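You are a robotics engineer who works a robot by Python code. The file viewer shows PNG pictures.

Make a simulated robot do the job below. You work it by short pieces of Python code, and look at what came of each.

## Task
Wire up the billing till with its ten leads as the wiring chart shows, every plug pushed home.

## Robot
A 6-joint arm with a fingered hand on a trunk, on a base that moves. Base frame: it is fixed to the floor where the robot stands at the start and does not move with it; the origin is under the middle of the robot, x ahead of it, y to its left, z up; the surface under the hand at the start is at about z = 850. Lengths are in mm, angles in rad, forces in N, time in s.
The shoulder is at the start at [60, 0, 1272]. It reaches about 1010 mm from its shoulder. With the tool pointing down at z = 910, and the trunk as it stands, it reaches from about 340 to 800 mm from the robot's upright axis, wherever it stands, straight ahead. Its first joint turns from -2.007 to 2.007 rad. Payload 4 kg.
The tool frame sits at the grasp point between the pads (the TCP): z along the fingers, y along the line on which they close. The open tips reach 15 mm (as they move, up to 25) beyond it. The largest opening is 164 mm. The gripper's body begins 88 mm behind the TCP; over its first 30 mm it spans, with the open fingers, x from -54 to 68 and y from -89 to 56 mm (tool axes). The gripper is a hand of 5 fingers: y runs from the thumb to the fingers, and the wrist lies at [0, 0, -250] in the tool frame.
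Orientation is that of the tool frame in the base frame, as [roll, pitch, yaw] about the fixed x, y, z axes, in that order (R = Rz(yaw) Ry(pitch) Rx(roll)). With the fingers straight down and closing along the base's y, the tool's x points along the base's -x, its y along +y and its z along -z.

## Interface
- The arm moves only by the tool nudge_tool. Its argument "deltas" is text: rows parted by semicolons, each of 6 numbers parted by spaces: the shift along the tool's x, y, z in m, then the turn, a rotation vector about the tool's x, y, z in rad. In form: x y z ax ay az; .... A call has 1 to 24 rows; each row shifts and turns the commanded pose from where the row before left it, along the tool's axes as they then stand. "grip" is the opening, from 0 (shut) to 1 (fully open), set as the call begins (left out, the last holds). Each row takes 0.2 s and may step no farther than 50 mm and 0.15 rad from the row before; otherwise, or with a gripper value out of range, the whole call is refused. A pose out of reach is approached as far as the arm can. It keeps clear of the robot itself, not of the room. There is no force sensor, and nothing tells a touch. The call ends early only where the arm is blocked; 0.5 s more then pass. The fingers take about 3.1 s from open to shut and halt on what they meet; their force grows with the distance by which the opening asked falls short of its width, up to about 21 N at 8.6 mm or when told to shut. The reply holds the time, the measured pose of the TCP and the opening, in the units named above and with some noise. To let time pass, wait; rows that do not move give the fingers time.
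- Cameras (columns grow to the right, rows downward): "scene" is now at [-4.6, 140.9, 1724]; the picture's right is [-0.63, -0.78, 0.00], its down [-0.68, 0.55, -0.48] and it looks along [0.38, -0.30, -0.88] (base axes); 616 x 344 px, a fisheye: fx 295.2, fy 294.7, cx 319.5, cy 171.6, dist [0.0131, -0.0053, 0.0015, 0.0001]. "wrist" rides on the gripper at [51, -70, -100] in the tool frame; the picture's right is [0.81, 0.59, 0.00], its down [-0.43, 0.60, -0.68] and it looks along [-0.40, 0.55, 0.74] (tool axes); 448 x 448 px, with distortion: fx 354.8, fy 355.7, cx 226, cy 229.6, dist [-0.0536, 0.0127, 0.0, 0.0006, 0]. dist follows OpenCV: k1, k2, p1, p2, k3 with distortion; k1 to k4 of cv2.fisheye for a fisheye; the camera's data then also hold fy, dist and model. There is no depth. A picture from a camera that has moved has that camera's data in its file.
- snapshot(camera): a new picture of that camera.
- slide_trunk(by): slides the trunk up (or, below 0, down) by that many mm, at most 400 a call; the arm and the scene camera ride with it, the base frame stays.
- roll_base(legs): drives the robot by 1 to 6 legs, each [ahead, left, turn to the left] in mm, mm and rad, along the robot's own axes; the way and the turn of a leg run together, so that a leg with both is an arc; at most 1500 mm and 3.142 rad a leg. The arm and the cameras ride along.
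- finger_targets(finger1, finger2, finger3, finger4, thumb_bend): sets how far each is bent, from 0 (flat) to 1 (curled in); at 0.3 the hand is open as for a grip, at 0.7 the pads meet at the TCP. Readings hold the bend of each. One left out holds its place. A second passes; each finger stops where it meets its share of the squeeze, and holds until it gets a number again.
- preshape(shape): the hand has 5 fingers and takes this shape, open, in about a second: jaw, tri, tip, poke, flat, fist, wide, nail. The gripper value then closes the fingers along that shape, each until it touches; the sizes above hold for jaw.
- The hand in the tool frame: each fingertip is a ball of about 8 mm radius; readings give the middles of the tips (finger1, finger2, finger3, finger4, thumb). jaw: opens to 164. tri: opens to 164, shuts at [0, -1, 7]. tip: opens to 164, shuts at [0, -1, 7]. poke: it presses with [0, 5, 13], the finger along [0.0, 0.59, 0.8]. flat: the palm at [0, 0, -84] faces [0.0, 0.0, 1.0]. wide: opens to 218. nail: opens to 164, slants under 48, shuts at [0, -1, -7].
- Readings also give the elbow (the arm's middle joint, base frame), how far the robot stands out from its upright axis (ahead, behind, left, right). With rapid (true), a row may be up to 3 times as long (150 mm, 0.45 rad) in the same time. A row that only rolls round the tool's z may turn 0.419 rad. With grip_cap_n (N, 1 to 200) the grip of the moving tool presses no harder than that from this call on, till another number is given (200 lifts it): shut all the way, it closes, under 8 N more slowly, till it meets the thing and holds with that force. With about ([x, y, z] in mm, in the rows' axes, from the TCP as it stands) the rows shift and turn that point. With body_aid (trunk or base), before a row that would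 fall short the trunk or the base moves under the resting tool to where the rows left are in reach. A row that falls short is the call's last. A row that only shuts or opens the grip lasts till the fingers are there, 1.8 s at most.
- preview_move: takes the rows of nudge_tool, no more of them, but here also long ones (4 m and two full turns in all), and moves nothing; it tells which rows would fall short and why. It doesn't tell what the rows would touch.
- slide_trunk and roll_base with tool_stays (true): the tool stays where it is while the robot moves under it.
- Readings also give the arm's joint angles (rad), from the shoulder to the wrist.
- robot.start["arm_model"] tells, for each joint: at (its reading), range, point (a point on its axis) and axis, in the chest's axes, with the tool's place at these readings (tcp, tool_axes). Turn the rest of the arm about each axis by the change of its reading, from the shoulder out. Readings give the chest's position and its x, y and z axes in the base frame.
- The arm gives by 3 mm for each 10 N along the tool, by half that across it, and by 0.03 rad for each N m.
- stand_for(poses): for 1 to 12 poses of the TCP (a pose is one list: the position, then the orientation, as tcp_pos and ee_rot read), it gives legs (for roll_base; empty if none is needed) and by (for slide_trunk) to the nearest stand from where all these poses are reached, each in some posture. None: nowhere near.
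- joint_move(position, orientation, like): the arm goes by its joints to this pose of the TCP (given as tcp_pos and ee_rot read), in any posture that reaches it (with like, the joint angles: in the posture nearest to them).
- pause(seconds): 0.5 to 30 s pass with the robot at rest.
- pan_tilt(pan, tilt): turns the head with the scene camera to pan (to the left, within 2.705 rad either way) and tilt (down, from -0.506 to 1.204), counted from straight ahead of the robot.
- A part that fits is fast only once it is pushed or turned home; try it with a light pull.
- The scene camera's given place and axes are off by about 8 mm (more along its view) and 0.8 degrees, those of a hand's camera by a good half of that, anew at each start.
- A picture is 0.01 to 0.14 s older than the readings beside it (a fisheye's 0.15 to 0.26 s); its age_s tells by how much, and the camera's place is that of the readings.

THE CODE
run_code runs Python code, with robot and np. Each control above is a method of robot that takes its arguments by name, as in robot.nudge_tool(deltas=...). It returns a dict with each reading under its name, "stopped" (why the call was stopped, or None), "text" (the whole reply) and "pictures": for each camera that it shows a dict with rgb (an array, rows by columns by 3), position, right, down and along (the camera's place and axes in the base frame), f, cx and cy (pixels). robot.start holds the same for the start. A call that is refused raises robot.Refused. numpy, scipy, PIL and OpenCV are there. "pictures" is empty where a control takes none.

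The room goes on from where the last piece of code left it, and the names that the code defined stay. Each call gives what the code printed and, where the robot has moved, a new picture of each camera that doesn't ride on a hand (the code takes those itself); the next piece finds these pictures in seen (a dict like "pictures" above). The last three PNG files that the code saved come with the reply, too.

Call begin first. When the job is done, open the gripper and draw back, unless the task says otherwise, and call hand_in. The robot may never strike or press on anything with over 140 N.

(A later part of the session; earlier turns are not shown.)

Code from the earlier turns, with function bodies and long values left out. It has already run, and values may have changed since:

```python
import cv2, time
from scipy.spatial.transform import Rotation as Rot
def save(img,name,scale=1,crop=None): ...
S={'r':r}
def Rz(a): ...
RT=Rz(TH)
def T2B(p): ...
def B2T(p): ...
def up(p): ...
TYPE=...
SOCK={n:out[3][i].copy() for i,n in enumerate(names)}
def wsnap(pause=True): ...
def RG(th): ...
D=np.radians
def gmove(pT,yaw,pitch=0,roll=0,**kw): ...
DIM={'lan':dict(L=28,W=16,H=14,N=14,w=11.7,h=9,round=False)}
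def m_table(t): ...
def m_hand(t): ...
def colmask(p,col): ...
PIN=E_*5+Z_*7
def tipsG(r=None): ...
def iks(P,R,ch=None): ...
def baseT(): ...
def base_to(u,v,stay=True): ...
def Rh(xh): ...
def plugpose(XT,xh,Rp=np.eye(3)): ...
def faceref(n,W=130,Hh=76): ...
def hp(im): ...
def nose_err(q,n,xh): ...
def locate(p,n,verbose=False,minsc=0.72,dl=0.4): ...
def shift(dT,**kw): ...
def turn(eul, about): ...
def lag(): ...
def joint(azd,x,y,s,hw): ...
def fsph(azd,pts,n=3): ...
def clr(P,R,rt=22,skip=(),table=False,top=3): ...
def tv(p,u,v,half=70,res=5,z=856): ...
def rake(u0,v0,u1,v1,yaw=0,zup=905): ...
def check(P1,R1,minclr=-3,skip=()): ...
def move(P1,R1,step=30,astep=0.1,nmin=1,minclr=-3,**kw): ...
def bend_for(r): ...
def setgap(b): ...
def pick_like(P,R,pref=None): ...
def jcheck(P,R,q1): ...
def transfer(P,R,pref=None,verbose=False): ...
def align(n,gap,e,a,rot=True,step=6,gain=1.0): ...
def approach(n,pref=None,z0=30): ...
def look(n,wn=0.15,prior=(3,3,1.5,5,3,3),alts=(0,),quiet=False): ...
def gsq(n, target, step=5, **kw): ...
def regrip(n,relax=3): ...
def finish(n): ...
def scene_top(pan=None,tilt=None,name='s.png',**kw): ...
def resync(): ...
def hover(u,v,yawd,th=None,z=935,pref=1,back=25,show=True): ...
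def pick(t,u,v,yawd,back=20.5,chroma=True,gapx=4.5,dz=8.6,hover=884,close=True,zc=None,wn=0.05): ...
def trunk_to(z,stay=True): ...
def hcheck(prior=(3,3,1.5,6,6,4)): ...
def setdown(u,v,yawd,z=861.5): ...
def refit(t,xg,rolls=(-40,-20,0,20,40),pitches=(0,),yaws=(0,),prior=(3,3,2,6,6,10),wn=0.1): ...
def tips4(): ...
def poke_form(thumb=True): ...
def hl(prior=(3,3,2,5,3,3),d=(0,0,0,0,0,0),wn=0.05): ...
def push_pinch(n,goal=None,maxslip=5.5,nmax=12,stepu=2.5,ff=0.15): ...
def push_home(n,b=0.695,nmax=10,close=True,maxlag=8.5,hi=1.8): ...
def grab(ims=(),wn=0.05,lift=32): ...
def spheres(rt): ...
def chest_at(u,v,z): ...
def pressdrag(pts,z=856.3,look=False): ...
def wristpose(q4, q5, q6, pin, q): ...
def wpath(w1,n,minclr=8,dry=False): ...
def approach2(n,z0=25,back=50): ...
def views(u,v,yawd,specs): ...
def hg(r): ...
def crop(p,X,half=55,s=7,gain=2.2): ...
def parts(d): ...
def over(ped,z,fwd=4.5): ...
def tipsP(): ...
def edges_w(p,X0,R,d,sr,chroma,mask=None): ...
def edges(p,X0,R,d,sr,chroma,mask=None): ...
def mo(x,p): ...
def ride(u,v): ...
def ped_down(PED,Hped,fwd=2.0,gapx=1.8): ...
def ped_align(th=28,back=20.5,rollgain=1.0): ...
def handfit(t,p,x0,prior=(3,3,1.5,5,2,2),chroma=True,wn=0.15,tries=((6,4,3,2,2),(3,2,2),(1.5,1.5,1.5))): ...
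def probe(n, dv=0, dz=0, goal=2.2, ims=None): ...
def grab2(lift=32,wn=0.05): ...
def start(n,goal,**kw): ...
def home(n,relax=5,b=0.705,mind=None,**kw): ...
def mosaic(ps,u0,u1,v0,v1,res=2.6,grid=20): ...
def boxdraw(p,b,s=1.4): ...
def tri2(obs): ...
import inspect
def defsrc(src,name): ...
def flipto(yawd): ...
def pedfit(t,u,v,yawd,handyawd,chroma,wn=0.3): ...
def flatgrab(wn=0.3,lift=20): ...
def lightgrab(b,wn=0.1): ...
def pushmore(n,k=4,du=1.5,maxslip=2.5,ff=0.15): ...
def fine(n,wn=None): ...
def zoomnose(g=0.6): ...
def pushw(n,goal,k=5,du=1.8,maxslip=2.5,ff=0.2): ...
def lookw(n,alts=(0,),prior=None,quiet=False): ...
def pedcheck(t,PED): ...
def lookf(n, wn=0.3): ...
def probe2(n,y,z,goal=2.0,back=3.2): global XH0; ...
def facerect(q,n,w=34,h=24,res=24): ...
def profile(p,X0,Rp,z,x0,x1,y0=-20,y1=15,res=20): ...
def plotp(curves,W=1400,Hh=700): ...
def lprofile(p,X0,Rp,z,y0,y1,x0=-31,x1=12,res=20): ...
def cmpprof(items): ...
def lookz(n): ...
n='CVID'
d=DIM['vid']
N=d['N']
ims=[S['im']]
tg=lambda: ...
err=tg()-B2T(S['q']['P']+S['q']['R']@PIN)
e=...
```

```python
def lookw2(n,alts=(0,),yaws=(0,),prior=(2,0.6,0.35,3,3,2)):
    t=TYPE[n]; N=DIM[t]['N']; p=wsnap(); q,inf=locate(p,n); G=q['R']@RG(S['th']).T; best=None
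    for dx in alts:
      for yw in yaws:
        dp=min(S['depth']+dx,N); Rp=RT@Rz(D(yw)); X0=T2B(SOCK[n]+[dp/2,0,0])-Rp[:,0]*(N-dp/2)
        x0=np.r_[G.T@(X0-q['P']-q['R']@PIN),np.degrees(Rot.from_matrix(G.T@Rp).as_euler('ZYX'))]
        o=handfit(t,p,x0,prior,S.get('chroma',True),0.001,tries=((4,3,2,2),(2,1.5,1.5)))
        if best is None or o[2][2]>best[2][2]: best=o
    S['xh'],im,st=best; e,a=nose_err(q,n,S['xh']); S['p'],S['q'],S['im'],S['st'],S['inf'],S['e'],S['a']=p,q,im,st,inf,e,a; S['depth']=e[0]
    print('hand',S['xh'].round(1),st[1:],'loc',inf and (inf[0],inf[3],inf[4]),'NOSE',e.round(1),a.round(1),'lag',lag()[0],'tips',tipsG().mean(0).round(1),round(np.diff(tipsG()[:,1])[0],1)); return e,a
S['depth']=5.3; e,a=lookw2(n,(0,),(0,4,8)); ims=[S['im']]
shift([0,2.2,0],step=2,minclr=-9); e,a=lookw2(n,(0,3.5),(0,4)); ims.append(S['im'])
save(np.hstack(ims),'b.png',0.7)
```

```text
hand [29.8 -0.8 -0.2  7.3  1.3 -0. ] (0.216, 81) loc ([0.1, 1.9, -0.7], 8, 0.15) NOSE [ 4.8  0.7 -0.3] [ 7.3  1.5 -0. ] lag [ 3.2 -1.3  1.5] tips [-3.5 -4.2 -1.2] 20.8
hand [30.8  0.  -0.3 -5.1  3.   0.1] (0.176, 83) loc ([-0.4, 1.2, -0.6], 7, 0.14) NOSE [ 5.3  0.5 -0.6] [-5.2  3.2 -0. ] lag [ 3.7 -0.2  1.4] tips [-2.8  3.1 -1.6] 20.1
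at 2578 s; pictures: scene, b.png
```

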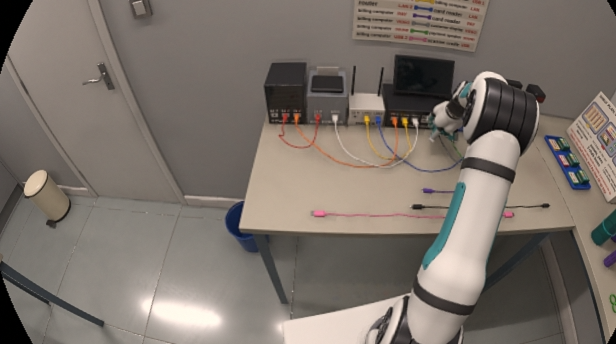

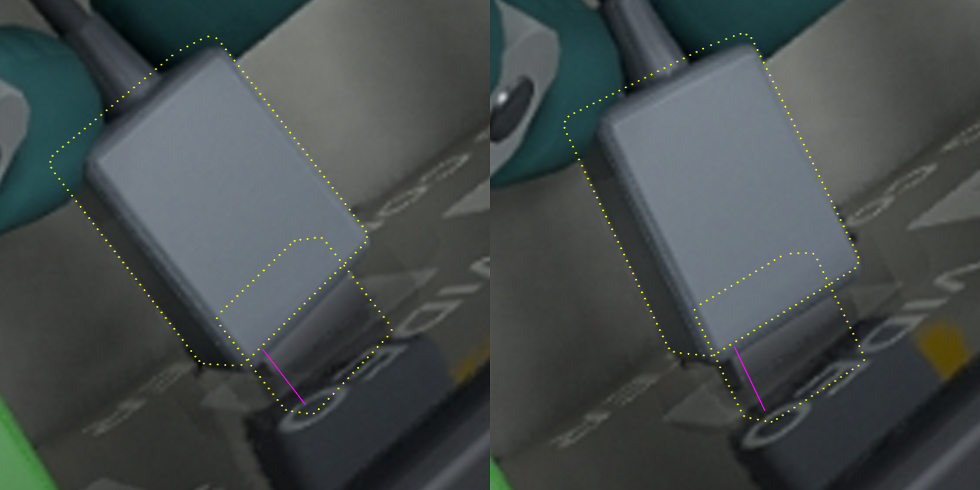

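```python
ims=[]
for i in range(4):
    a=S['a']; d=[1.0,np.clip(D(a[0])*32*0.4,-1.2,1.2),np.clip(-D(a[1]-1.0)*32*0.4,-0.8,0.8)]
    shift(d,step=2,minclr=-9); e,a=lookw2(n,(0,3.8),(-5,0,5)); ims.append(S['im'])
    if e[0]>8.5 or lag()[0][0]>8: break
save(np.hstack(ims),'b.png',0.6)
```

```text
hand [30.7 -0.3  0.3 -7.6  1.7  0.1] (0.254, 75) loc ([-0.3, 0.6, -0.8], 7, 0.12) NOSE [ 5.8  0.2 -0.5] [-7.6  1.9 -0. ] lag [ 4.2 -1.7  1.6] tips [-2.5  3.8 -0.8] 20.3
hand [30.4  0.5  0.2 -6.2  2.5  0.1] (0.195, 79) loc ([0.6, 1.2, -0.2], 7, 0.13) NOSE [ 6.5  0.2 -0.6] [-6.1  2.7 -0. ] lag [ 4.1 -1.8  1.3] tips [-2.7  3.8 -1. ] 20.2
hand [30.2  1.6  1.1 -4.1  0.5  0.1] (0.215, 78) loc ([-0.2, 1.1, -0.7], 8, 0.12) NOSE [ 7.5  0.2 -0.4] [-3.9  0.7 -0. ] lag [ 4.  -1.6  2. ] tips [-2.8  3.8 -1.1] 20.2
hand [31.6  2.4  1.5 -2.8 -0.7  0.1] (0.249, 73) loc ([0.6, 1.6, -0.9], 8, 0.13) NOSE [ 9.1  0.1 -0.3] [-2.6 -0.4  0. ] lag [ 4.7 -1.2  2.4] tips [-2.   4.2 -0.7] 19.3
at 2583 s; pictures: scene, b.png
```

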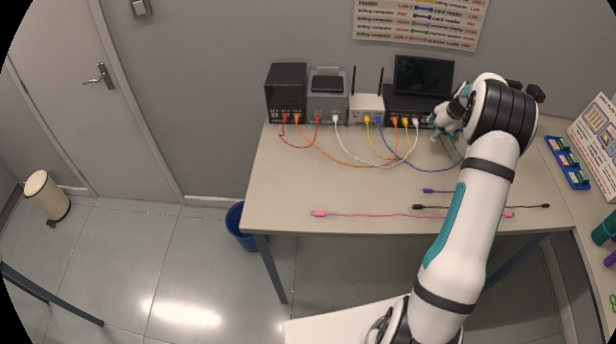

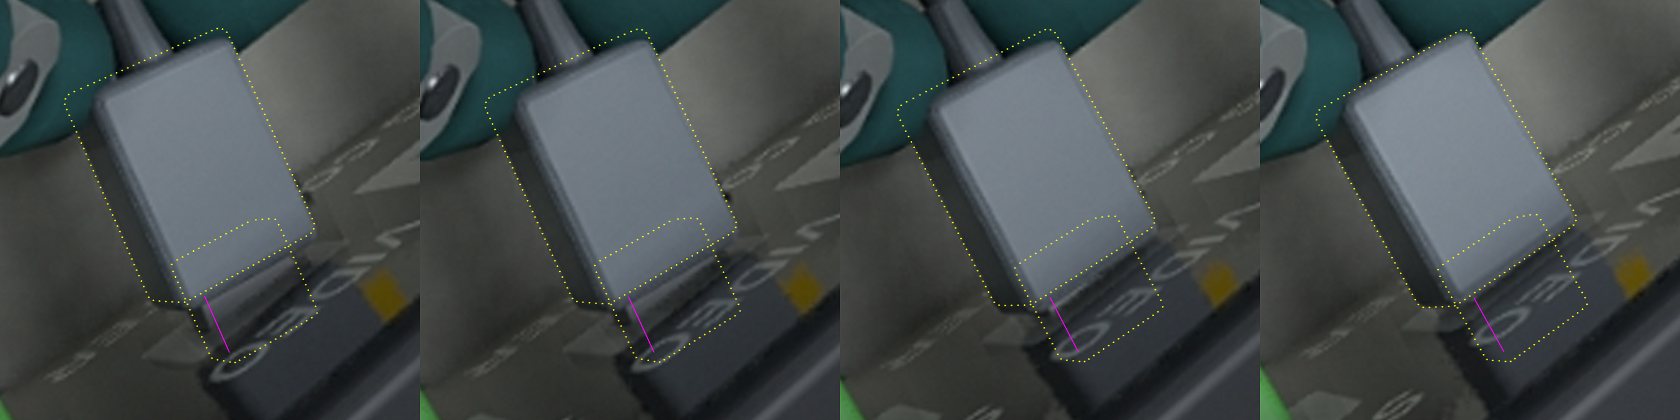

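```python
ims=[]
for i in range(3):
    a=S['a']; d=[0.8,np.clip(D(a[0])*32*0.6,-1.2,1.2),np.clip(-D(a[1]-1.0)*32*0.4,-0.8,0.8)]
    shift(d,step=2,minclr=-9); e,a=lookw2(n,(0,),(-2,0,2)); ims.append(S['im'])
    if lag()[0][0]>7.5: break
save(np.hstack(ims),'b.png',0.6)
finish('CVID'); save(zoomnose(),'a.png',0.8)
```

```text
hand [30.1  0.2  1.7  1.7 -0.1 -0.1] (0.256, 69) loc ([-0.1, 1.0, -0.4], 8, 0.12) NOSE [ 9.3  0.4 -0.4] [ 1.9  0.2 -0. ] lag [ 3.9 -3.9  2.9] tips [-4.  -1.  -1.6] 19.9
hand [30.1  3.6  1.5  0.2  0.6  0. ] (0.239, 76) loc ([-0.6, 1.1, -0.5], 8, 0.13) NOSE [ 9.4  0.3 -0.5] [ 0.2  1.  -0. ] lag [ 4.6 -0.3  2.8] tips [-3.8  3.6 -0.9] 19.6
hand [30.   3.5  1.5  0.3  0.8  0. ] (0.224, 79) loc ([-0.6, 1.2, -0.5], 8, 0.14) NOSE [ 9.4  0.4 -0.5] [ 0.3  1.2 -0. ] lag [ 5.3 -0.2  2.8] tips [-3.9  3.4 -1. ] 19.3
hand [37.5  2.1 -6.1  1.1  0.1  0.1] (0.24, 97) loc ([0.7, 1.4, -0.7], 8, 0.14) NOSE [ 9.3  0.3 -0.2] [ 1.   0.1 -0. ] lag [-0.1 -1.5  0.4] tips [ 0.5 -0.5  0.1] 33.8
FINAL depth 9.3 of 9.1
at 2592 s; pictures: scene, b.png, c.png, a.png
```

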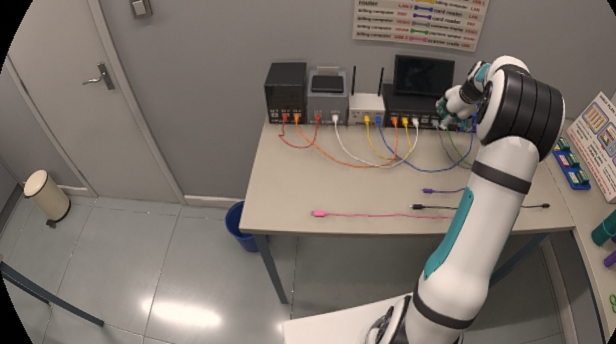

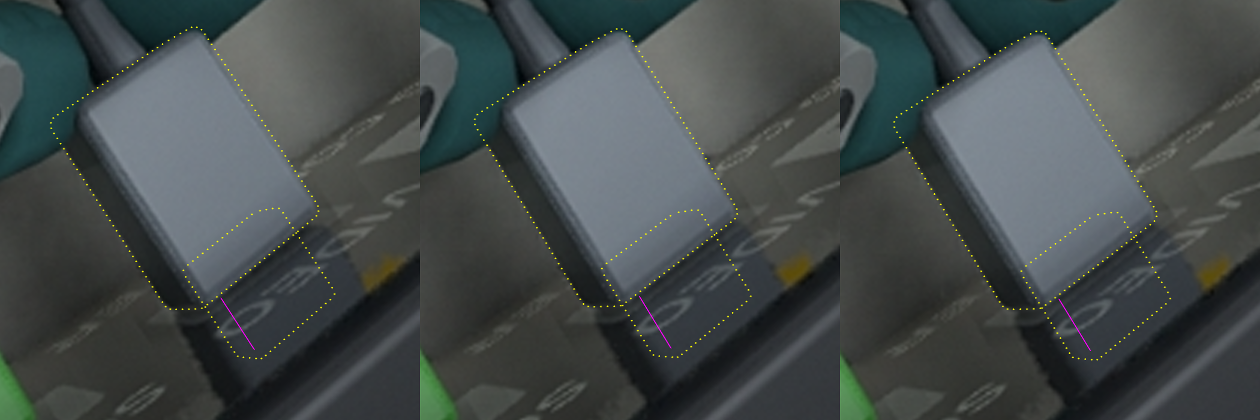

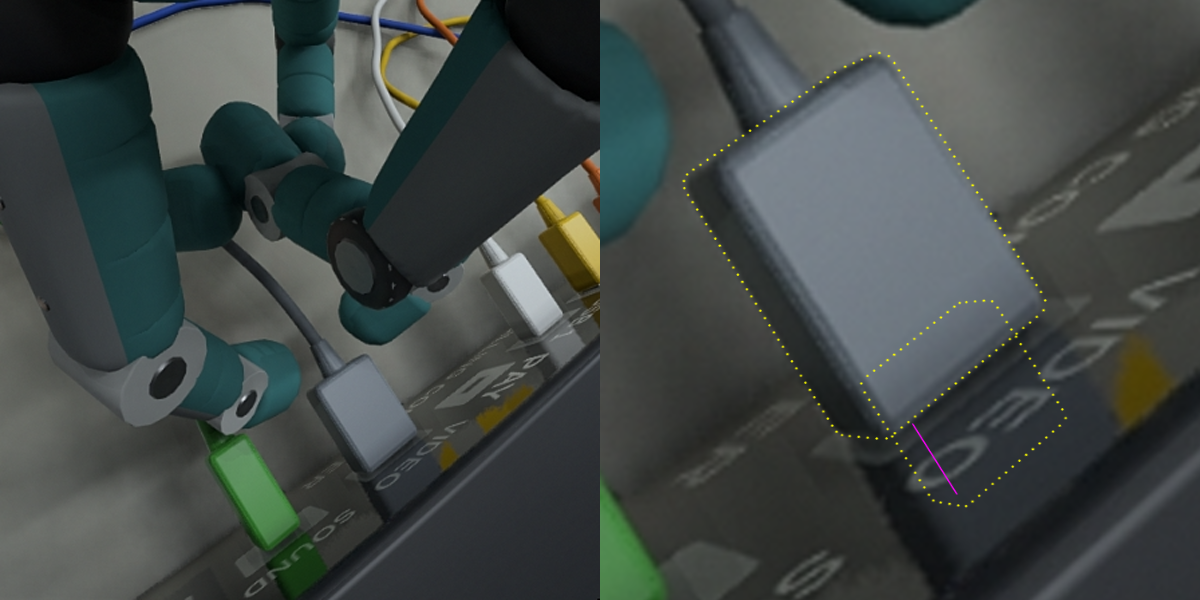

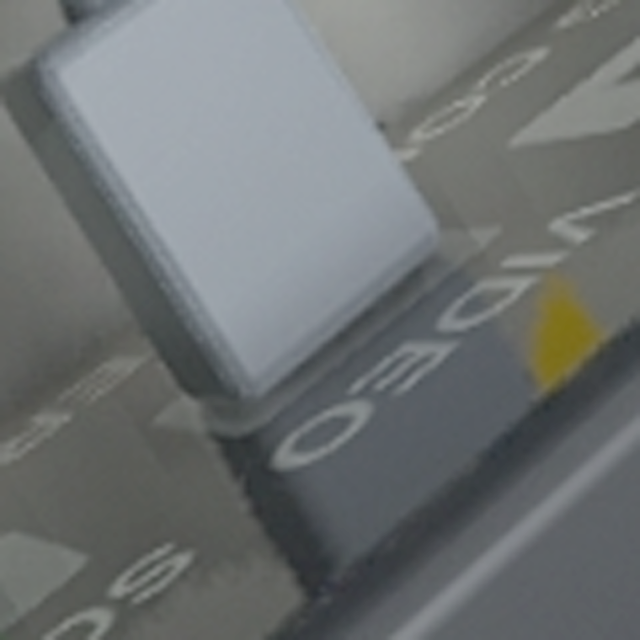

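```python
shift([-50,0,10],step=25)
trunk_to(1170); resync()
gmove([600,-330,1010],D(0))
scene_top(u0=340,u1=830,v0=-460,v1=620,res=1.4)
print(S['r']['joint angles'])
```

```text
[1.159, 0.853, 0.0, 1.155, 0.527, 0.874, 1.937]
at 2599 s; pictures: scene, s.png
```

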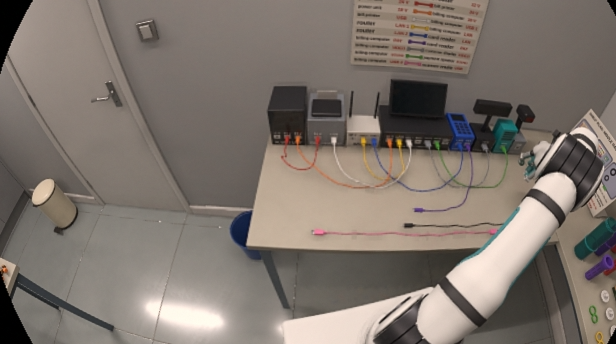

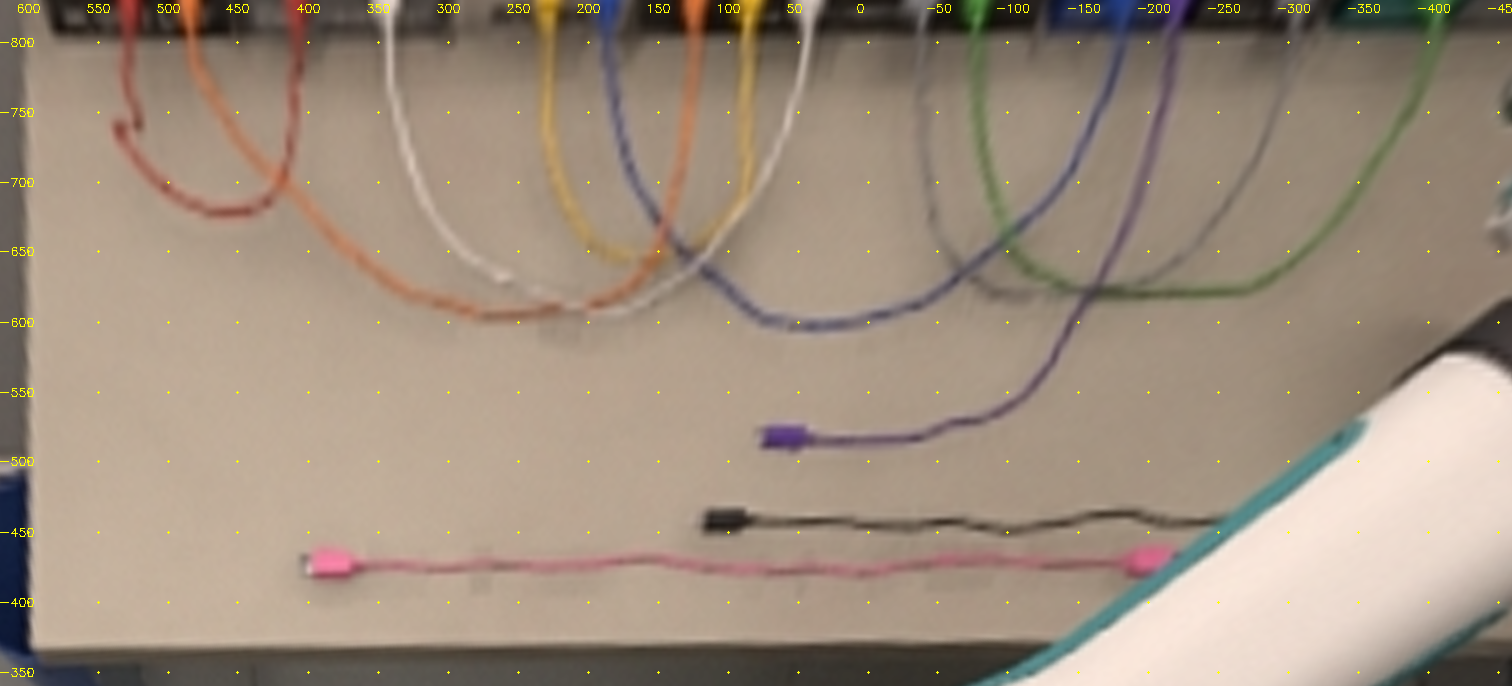

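```python
gmove([580,-100,1000],D(30))
ride(2,230)
hover(455,115,90,th=29,z=935,pref=1,show=True); print(S['r']['joint angles'])
pick('bar',455,114,90,back=20.5,dz=8.3,gapx=2.0,close=False,chroma=False,wn=0.3)
```

```text
base (array([  2.419, 233.043]), 0.001) [0.983, 0.536, 0.0, 1.724, 0.675, 0.834, 1.429]
clear at pick [(9.0, 'c2', 'table'), (9.0, 'c3', 'table')]
to [0.88 0.52 0.   1.97 0.48 1.02 0.62] (85.0, 'c2', 'table') 935 
[0.878, 0.511, 0.0, 1.974, 0.475, 1.023, 0.62]
table [455.5 112.3 856.2  90.4   0.    0.1] (136, 0.141)
low [ 19.9  -1.3 -16.4   0.4   0.    0. ] (114, 0.176, 66)
down 858.6 [20.9  0.6 -3.8  0.6  0.   0. ] (123, 0.174, 70) [[-0.2, -15.9, 0.1], [-1.4, 15.3, 0.0]]
at 2613 s; pictures: scene, a.png, b.png
```

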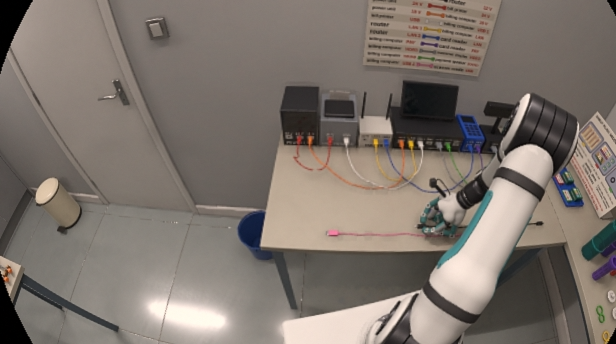

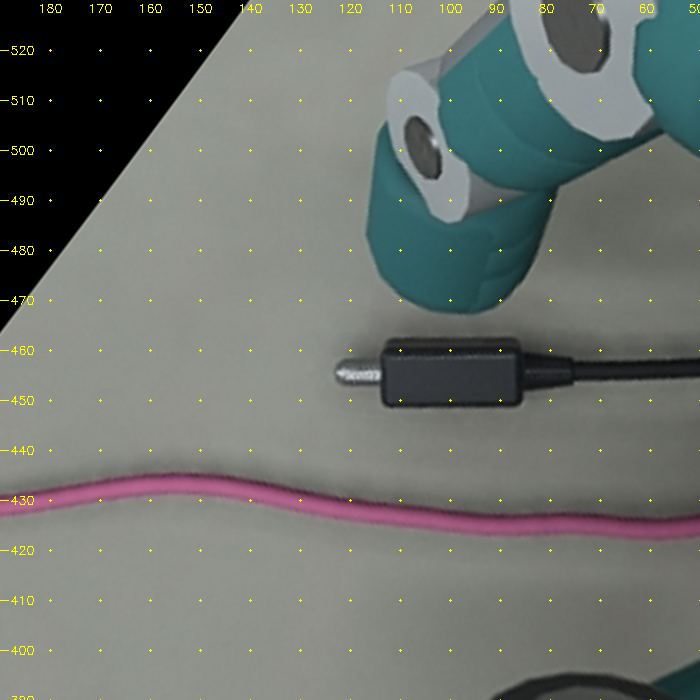

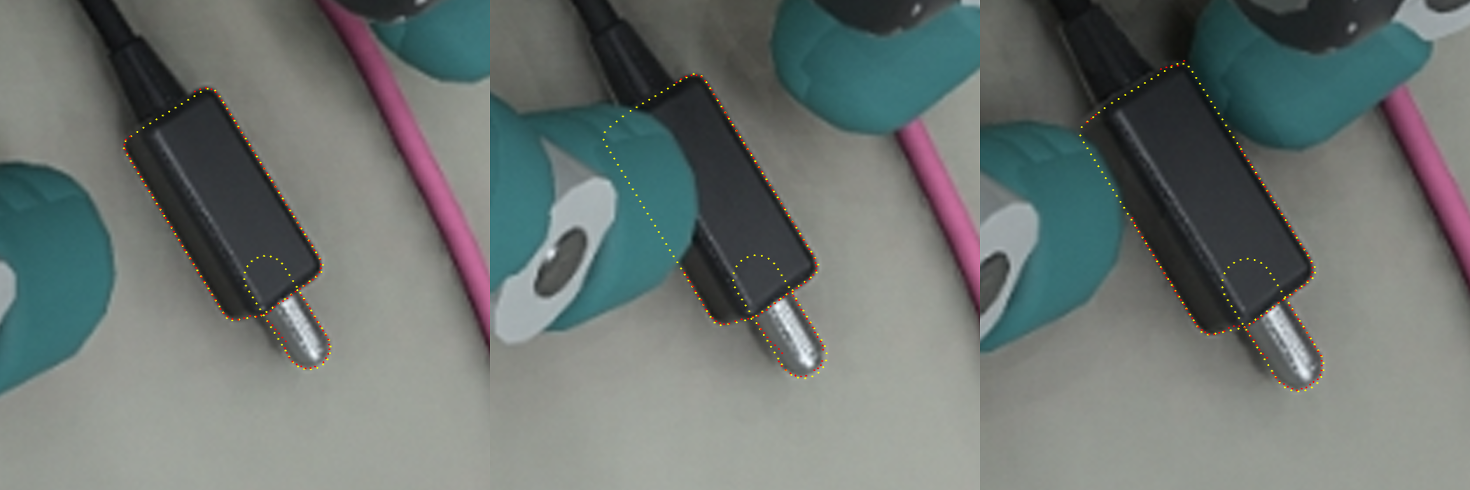

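```python
shift([0,0,25],step=8); gmove([500,90,960],D(80)); gmove([560,50,1000],D(30))
ride(2,-80)
hover(458,-398,-90,th=29,z=935,pref=1,show=False); print(S['r']['joint angles'])
p1=S['p']; gmove([458,-450,935],D(-90)); p2=wsnap(); save(mosaic([p1,p2],390,560,-560,-350,res=4,grid=10),'a.png')
gmove([458,-375,915],D(-90))
pick('bar',457.5,-398,-90,back=20.5,dz=8.3,gapx=2.0,close=False,chroma=False,wn=0.3)
```

```text
base (array([  8.998, -86.978]), 0.009) [0.843, 0.342, 0.0, 2.026, 0.759, 0.682, 1.445]
clear at pick [(9.0, 'c2', 'table'), (9.0, 'c3', 'table')]
to [ 0.67  0.41  0.    2.16 -0.96  0.57 -1.16] (83.0, 'c2', 'table') 928 
[0.677, 0.405, 0.0, 2.157, -0.944, 0.574, -1.176]
table [ 457.8 -396.9  855.9  -89.4   -0.     0.1] (127, 0.204)
low [ 21.1   0.4 -15.9   0.9   0.    0. ] (95, 0.192, 56)
down 859.0 [19.9 -0.2 -3.1 -0.4  0.   0. ] (98, 0.202, 52) [[-0.0, -14.7, 0.2], [-1.4, 15.0, 1.1]]
at 2637 s; pictures: scene, a.png, b.png
```

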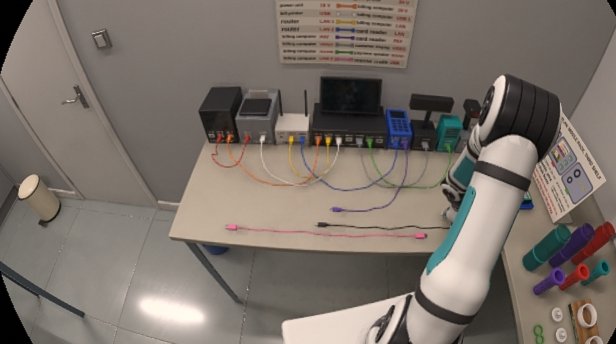

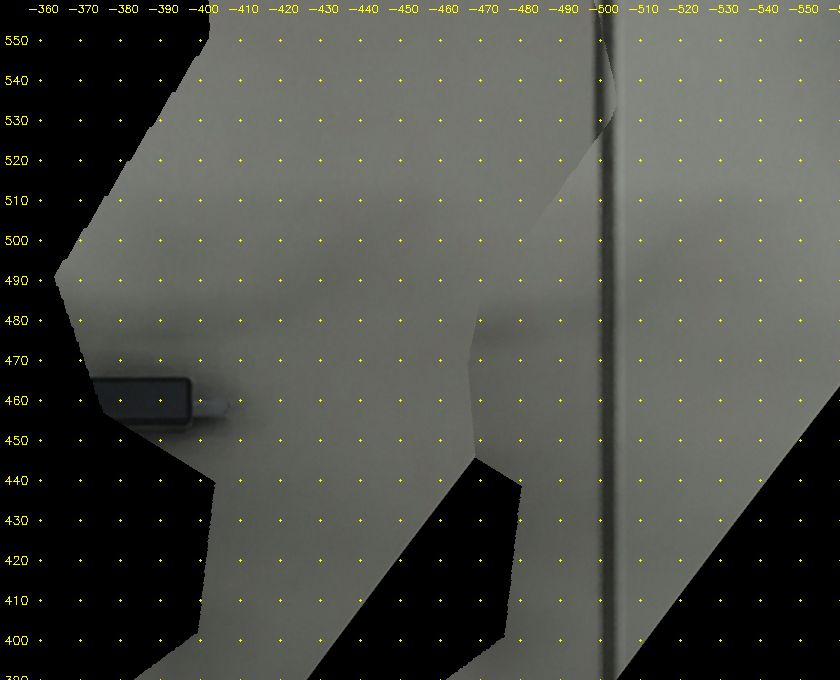

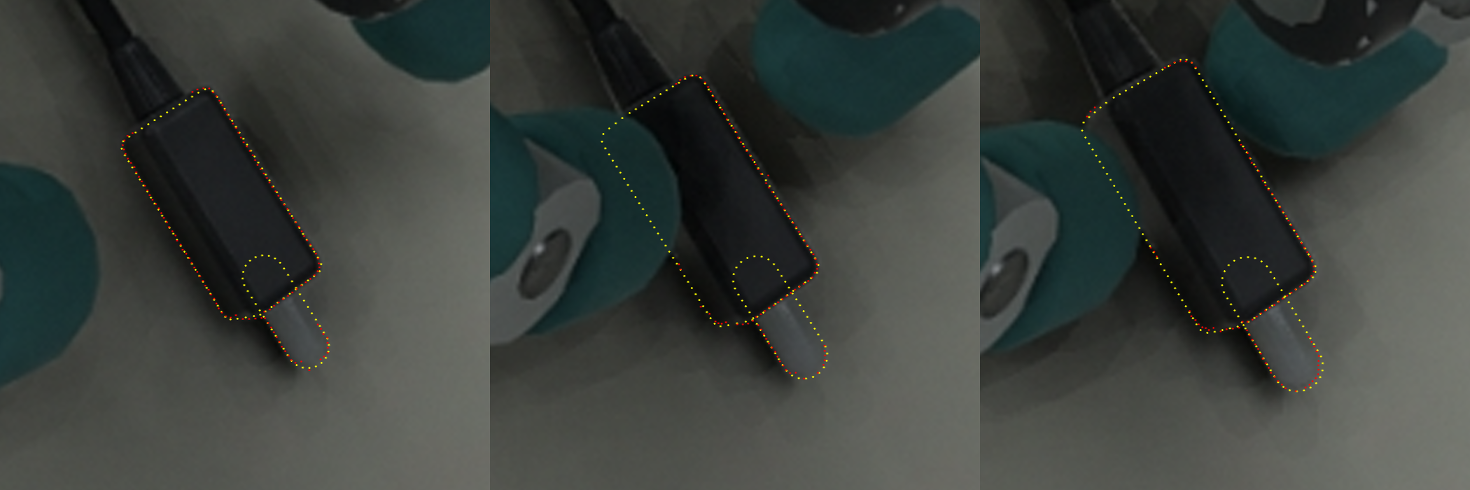

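```python
shift([0.5,0,-0.3],step=2)
grab2(5,0.3)
xh=S['xh']; z=856.6-xh[2]
gmove([470,-470,z+8],D(-90-xh[3]),step=8); gmove([470,-468,z+0.8],D(-90-xh[3]),step=3)
hg(5.8+8+4); shift([0,0,8],step=4); shift([0,5,22],step=10)
PED=pedfit('bar',470,-486,-90,-90,False)
scene_top(u0=340,u1=830,v0=-560,v1=420,res=1.5)
```

```text
refit [16.1 -0.1 -3.5  6.   3.   1.1] (69, 0.187, 39) [[-3.4, -13.4, 0.9], [-5.2, 10.4, 1.6]]
[[-20.9, -11.1, 3.5], [-20.3, 12.8, 3.7]]
ped [ 468.1 -485.5  855.9  -91.    -0.     0.1] (125, 0.182)
at 2653 s; pictures: scene, a.png, s.png
```

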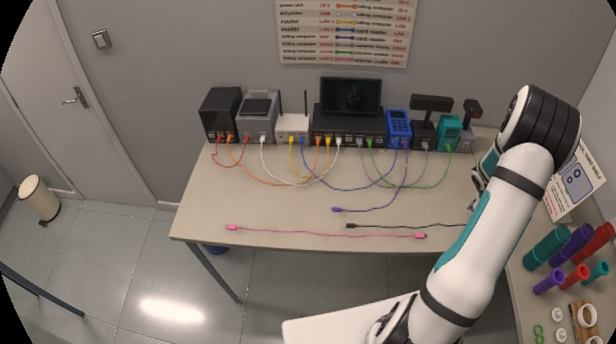

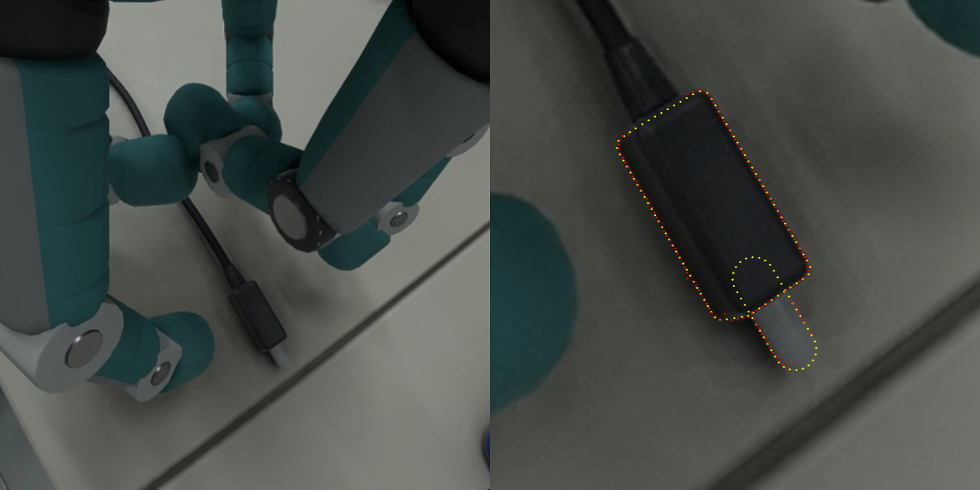

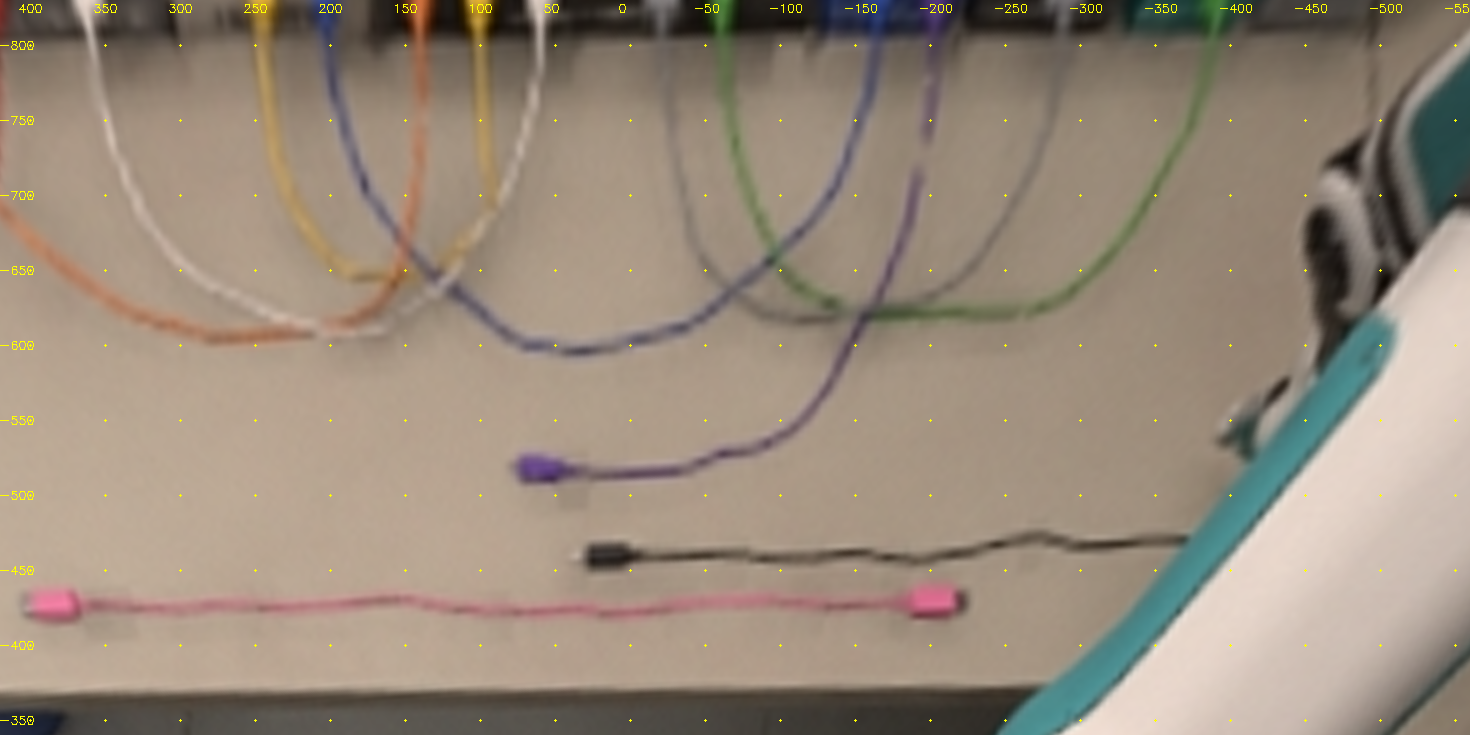

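```python
gmove([480,-440,960],D(-85)); gmove([600,-250,1000],D(-50))
ride(2,230)
hover(457,27,90,th=29,z=935,pref=1,show=False); print(S['r']['joint angles'])
PED=pedfit('bar',457,27,90,90,False)
gmove([495,30,905],D(88))
pick('pay',516,69,86,back=19,dz=7.6,gapx=1.0,close=False,chroma=True,wn=0.1)
```

```text
base (array([  2.092, 230.689]), 0.001) [0.44, 0.325, 0.0, 2.053, -0.744, 0.475, -1.829]
clear at pick [(9.0, 'c2', 'table'), (9.0, 'c3', 'table')]
to [1.   0.64 0.   1.76 0.4  1.14 0.57] (84.0, 'c3', 'table') 928 
[1.005, 0.637, 0.0, 1.756, 0.396, 1.148, 0.576]
ped [456.9  24.5 856.4  91.6   0.    0.1] (133, 0.145)
table [516.5  69.2 855.2  86.6   0.   -0. ] (130, 0.124)
low [ 18.6   0.4 -15.7  -0.1   0.   -0. ] (110, 0.137, 69)
down 858.4 [19.8  0.2 -4.6  0.3  0.   0. ] (120, 0.14, 75) [[-0.2, -15.3, 0.2], [-0.4, 14.5, 1.0]]
at 2675 s; pictures: scene, a.png, b.png
```

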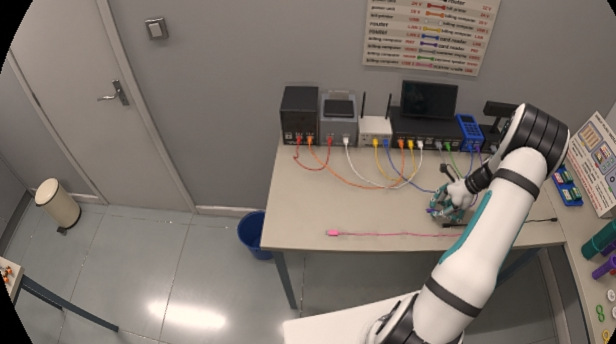

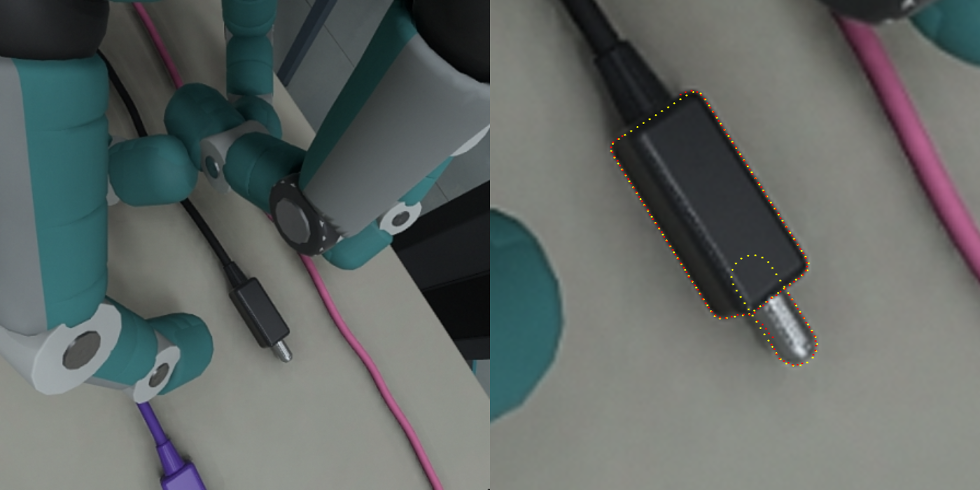

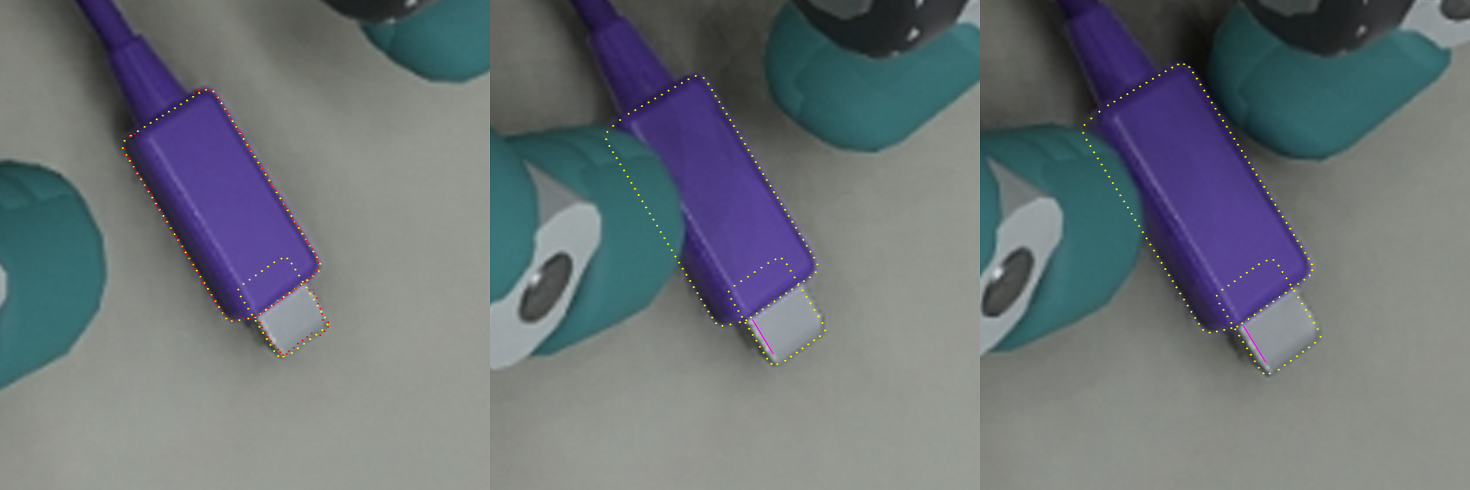

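```python
shift([-1.2,0.8,-1.6],step=2); im=hl(d=(-0.8,-1.2,1.2,0,0,0),wn=0.1,prior=(3,3,2,4,.3,.3))
lightgrab(0.715)
```

```text
hand [19.5 -0.8 -4.1  0.4  0.   0. ] (0.136, 77) [[-0.5, -15.4, 1.1], [0.3, 13.9, 0.9]] tips over centre 5.1 gap 29.3 z 859.4
hand [19.6 -0.6 -5.7  1.3  1.2  0. ] (0.125, 58) [[0.5, -12.4, -0.2], [-0.9, 12.7, -0.8]] tips over centre 4.7 gap 25.1 z 861.3
hand [17.4 -1.  -7.1  1.6  1.6  0. ] (0.131, 56) [[-2.1, -13.3, -1.4], [-2.0, 11.2, -0.9]] tips over centre 5.4 gap 24.5 z 861.6
hand [12.6 -0.1 -9.4 -3.1  0.5  0. ] (0.209, 26) [[-7.3, -11.2, -3.8], [-6.9, 11.8, -4.2]] tips over centre 5.2 gap 23.0 z 865.6
hand [12.  -2.7 -9.9 -3.8  3.3  0. ] (0.128, 55) [[-7.3, -11.2, -3.8], [-6.9, 11.8, -4.2]] tips over centre 4.8 gap 23.0 z 871.2
hand [ 12.   -2.6 -10.   -3.5   4.    0. ] (0.127, 57) [[-7.3, -11.2, -3.8], [-6.9, 11.8, -4.2]] tips over centre 4.7 gap 23.0 z 880.6
[[-19.1, -9.8, 4.9], [-20.2, 13.2, 4.4]]
at 2688 s; pictures: scene, a.png
```

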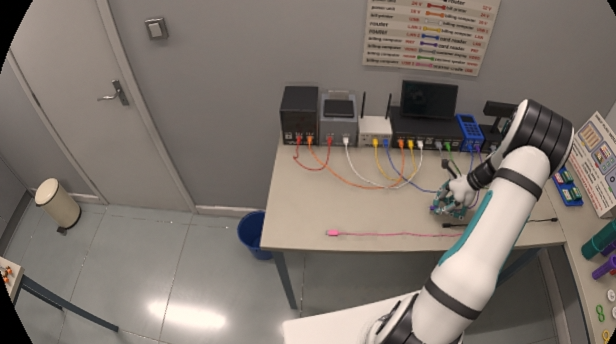

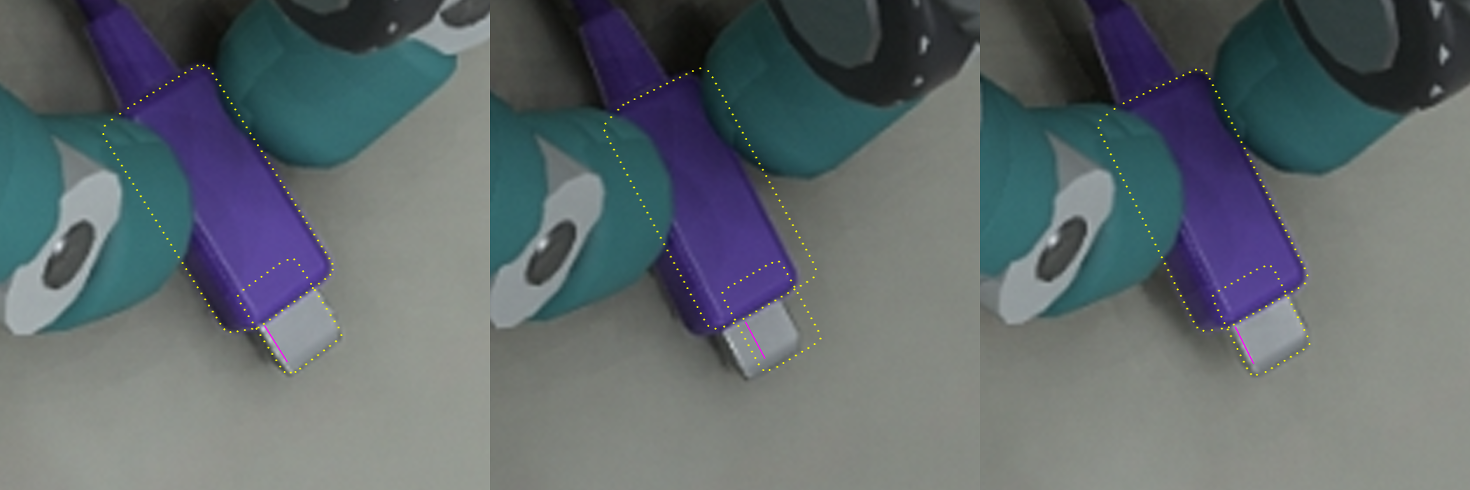

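```python
S['wn']=0.1
gmove([495,25,886],D(92),step=6); gmove([465,8,888],D(95),step=6); gmove([449,14,888],D(95),step=4); gmove([455,12,888],D(95),step=4)
im=hl(wn=0.1); print(tipsP()); save(np.hstack([cv2.resize(up(S['p']),(700,700),interpolation=cv2.INTER_CUBIC),pedcheck('bar',PED)]),'a.png',0.8)
```

```text
hand [12.  -2.6 -9.8 -3.   4.1  0. ] (0.151, 54) [[-7.3, -11.2, -3.8], [-6.9, 11.8, -4.2]] tips over centre 4.4 gap 23.0 z 888.2
[[-19.2, -9.6, 4.6], [-20.0, 13.4, 4.2]]
at 2694 s; pictures: scene, a.png
```

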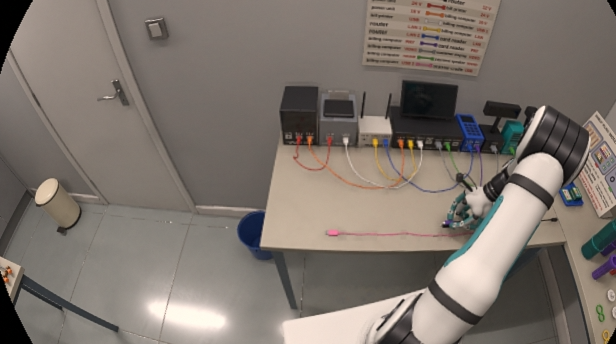

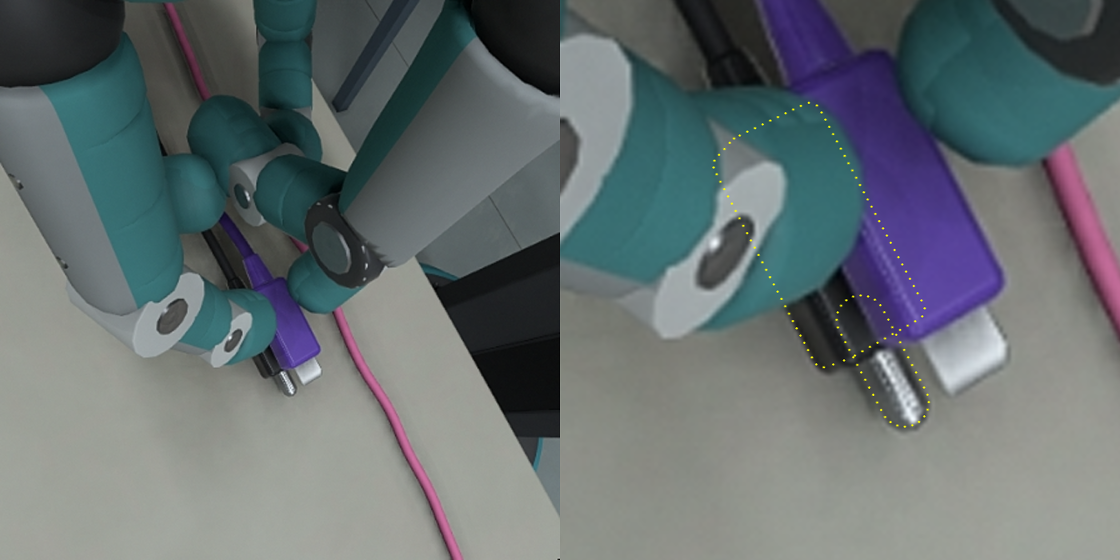

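```python
ped_down(PED,11.5,fwd=2.5,press=3.5,gapx=1.2)
save(np.hstack([cv2.resize(up(S['p']),(700,700),interpolation=cv2.INTER_CUBIC),S['im']]),'a.png',0.8)
```

```text
hand [11.9 -2.6 -9.8 -2.6  4.9  0. ] (0.152, 53) [[-7.3, -11.2, -3.8], [-6.9, 11.8, -4.2]] tips over centre 4.2 gap 23.0 z 887.9
err [ 0.9 -0.4 -0.3]
refit [15.8  0.3 -6.6  0.5  0.1 -0. ] (64, 0.326, 18) [[-0.1, -14.7, -0.3], [-0.6, 15.6, 0.5]]
[[-16.0, -14.9, 6.3], [-16.2, 15.4, 7.1]]
on [452.8  29.8 866.4  95.    0.1   0. ] expected z 866.4
at 2698 s; pictures: scene, b.png, a.png
```

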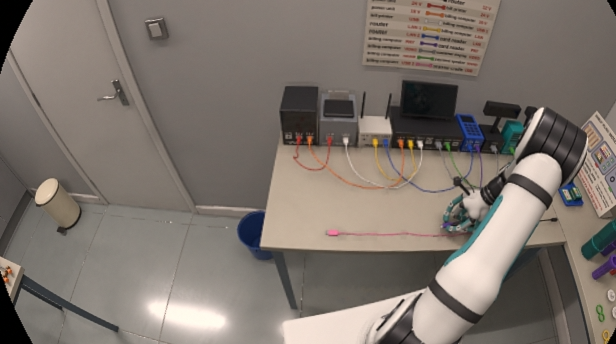

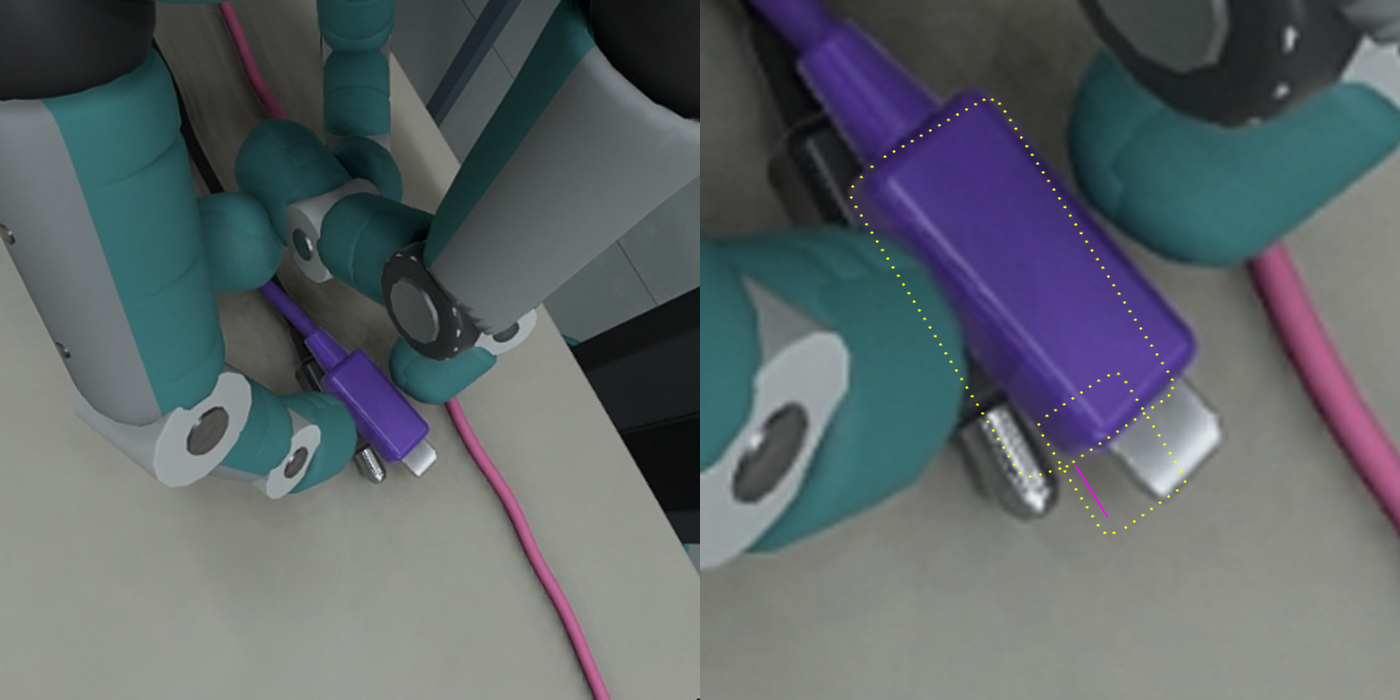

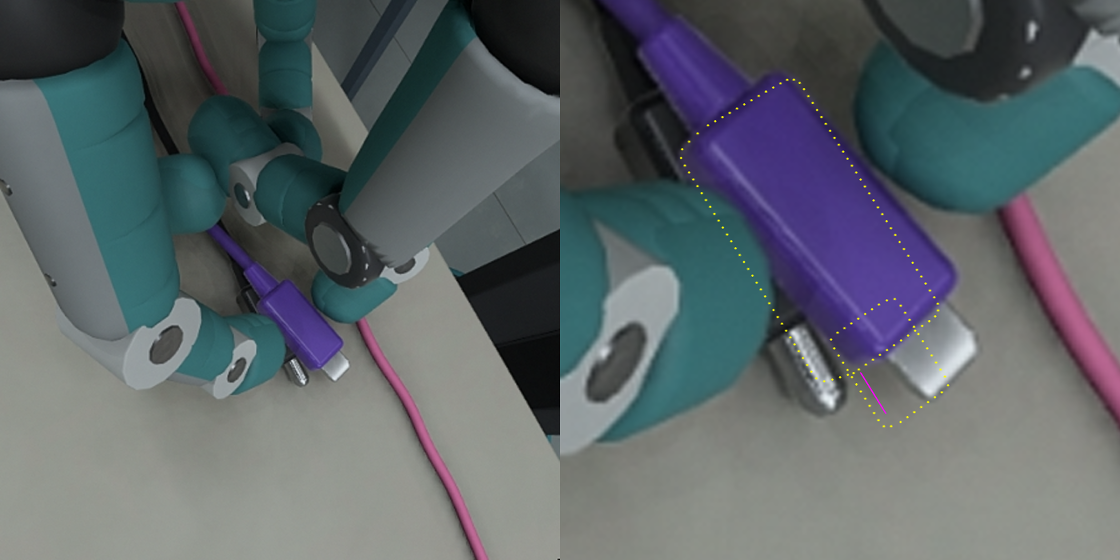

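```python
p=wsnap(); S['p']=p; res=[]
for rl in (-16,-8,0,8):
    best=None
    for pt in (0,6):
        o=handfit('pay',p,np.array([15.5,3.8,-6.6,11,pt,rl]),(3,3,2,6,4,1),True,0.2,tries=((6,4,3,2,2),))
        if best is None or o[2][2]>best[2][2]: best=o
    print(best[0].round(1),best[2]); res.append(best)
save(np.hstack([r[1] for r in res]),'a.png',0.6)
```

```text
[ 15.    4.5  -7.1  12.1   3.3 -16. ] (114, 0.216, 59)
[15.1  4.3 -6.9 11.3  1.6 -8. ] (114, 0.197, 61)
[15.   3.8 -5.6 11.4  2.   0. ] (114, 0.147, 73)
[14.9  3.9 -5.7 12.3  4.4  8. ] (114, 0.22, 59)
at 2699 s; pictures: scene, a.png
```

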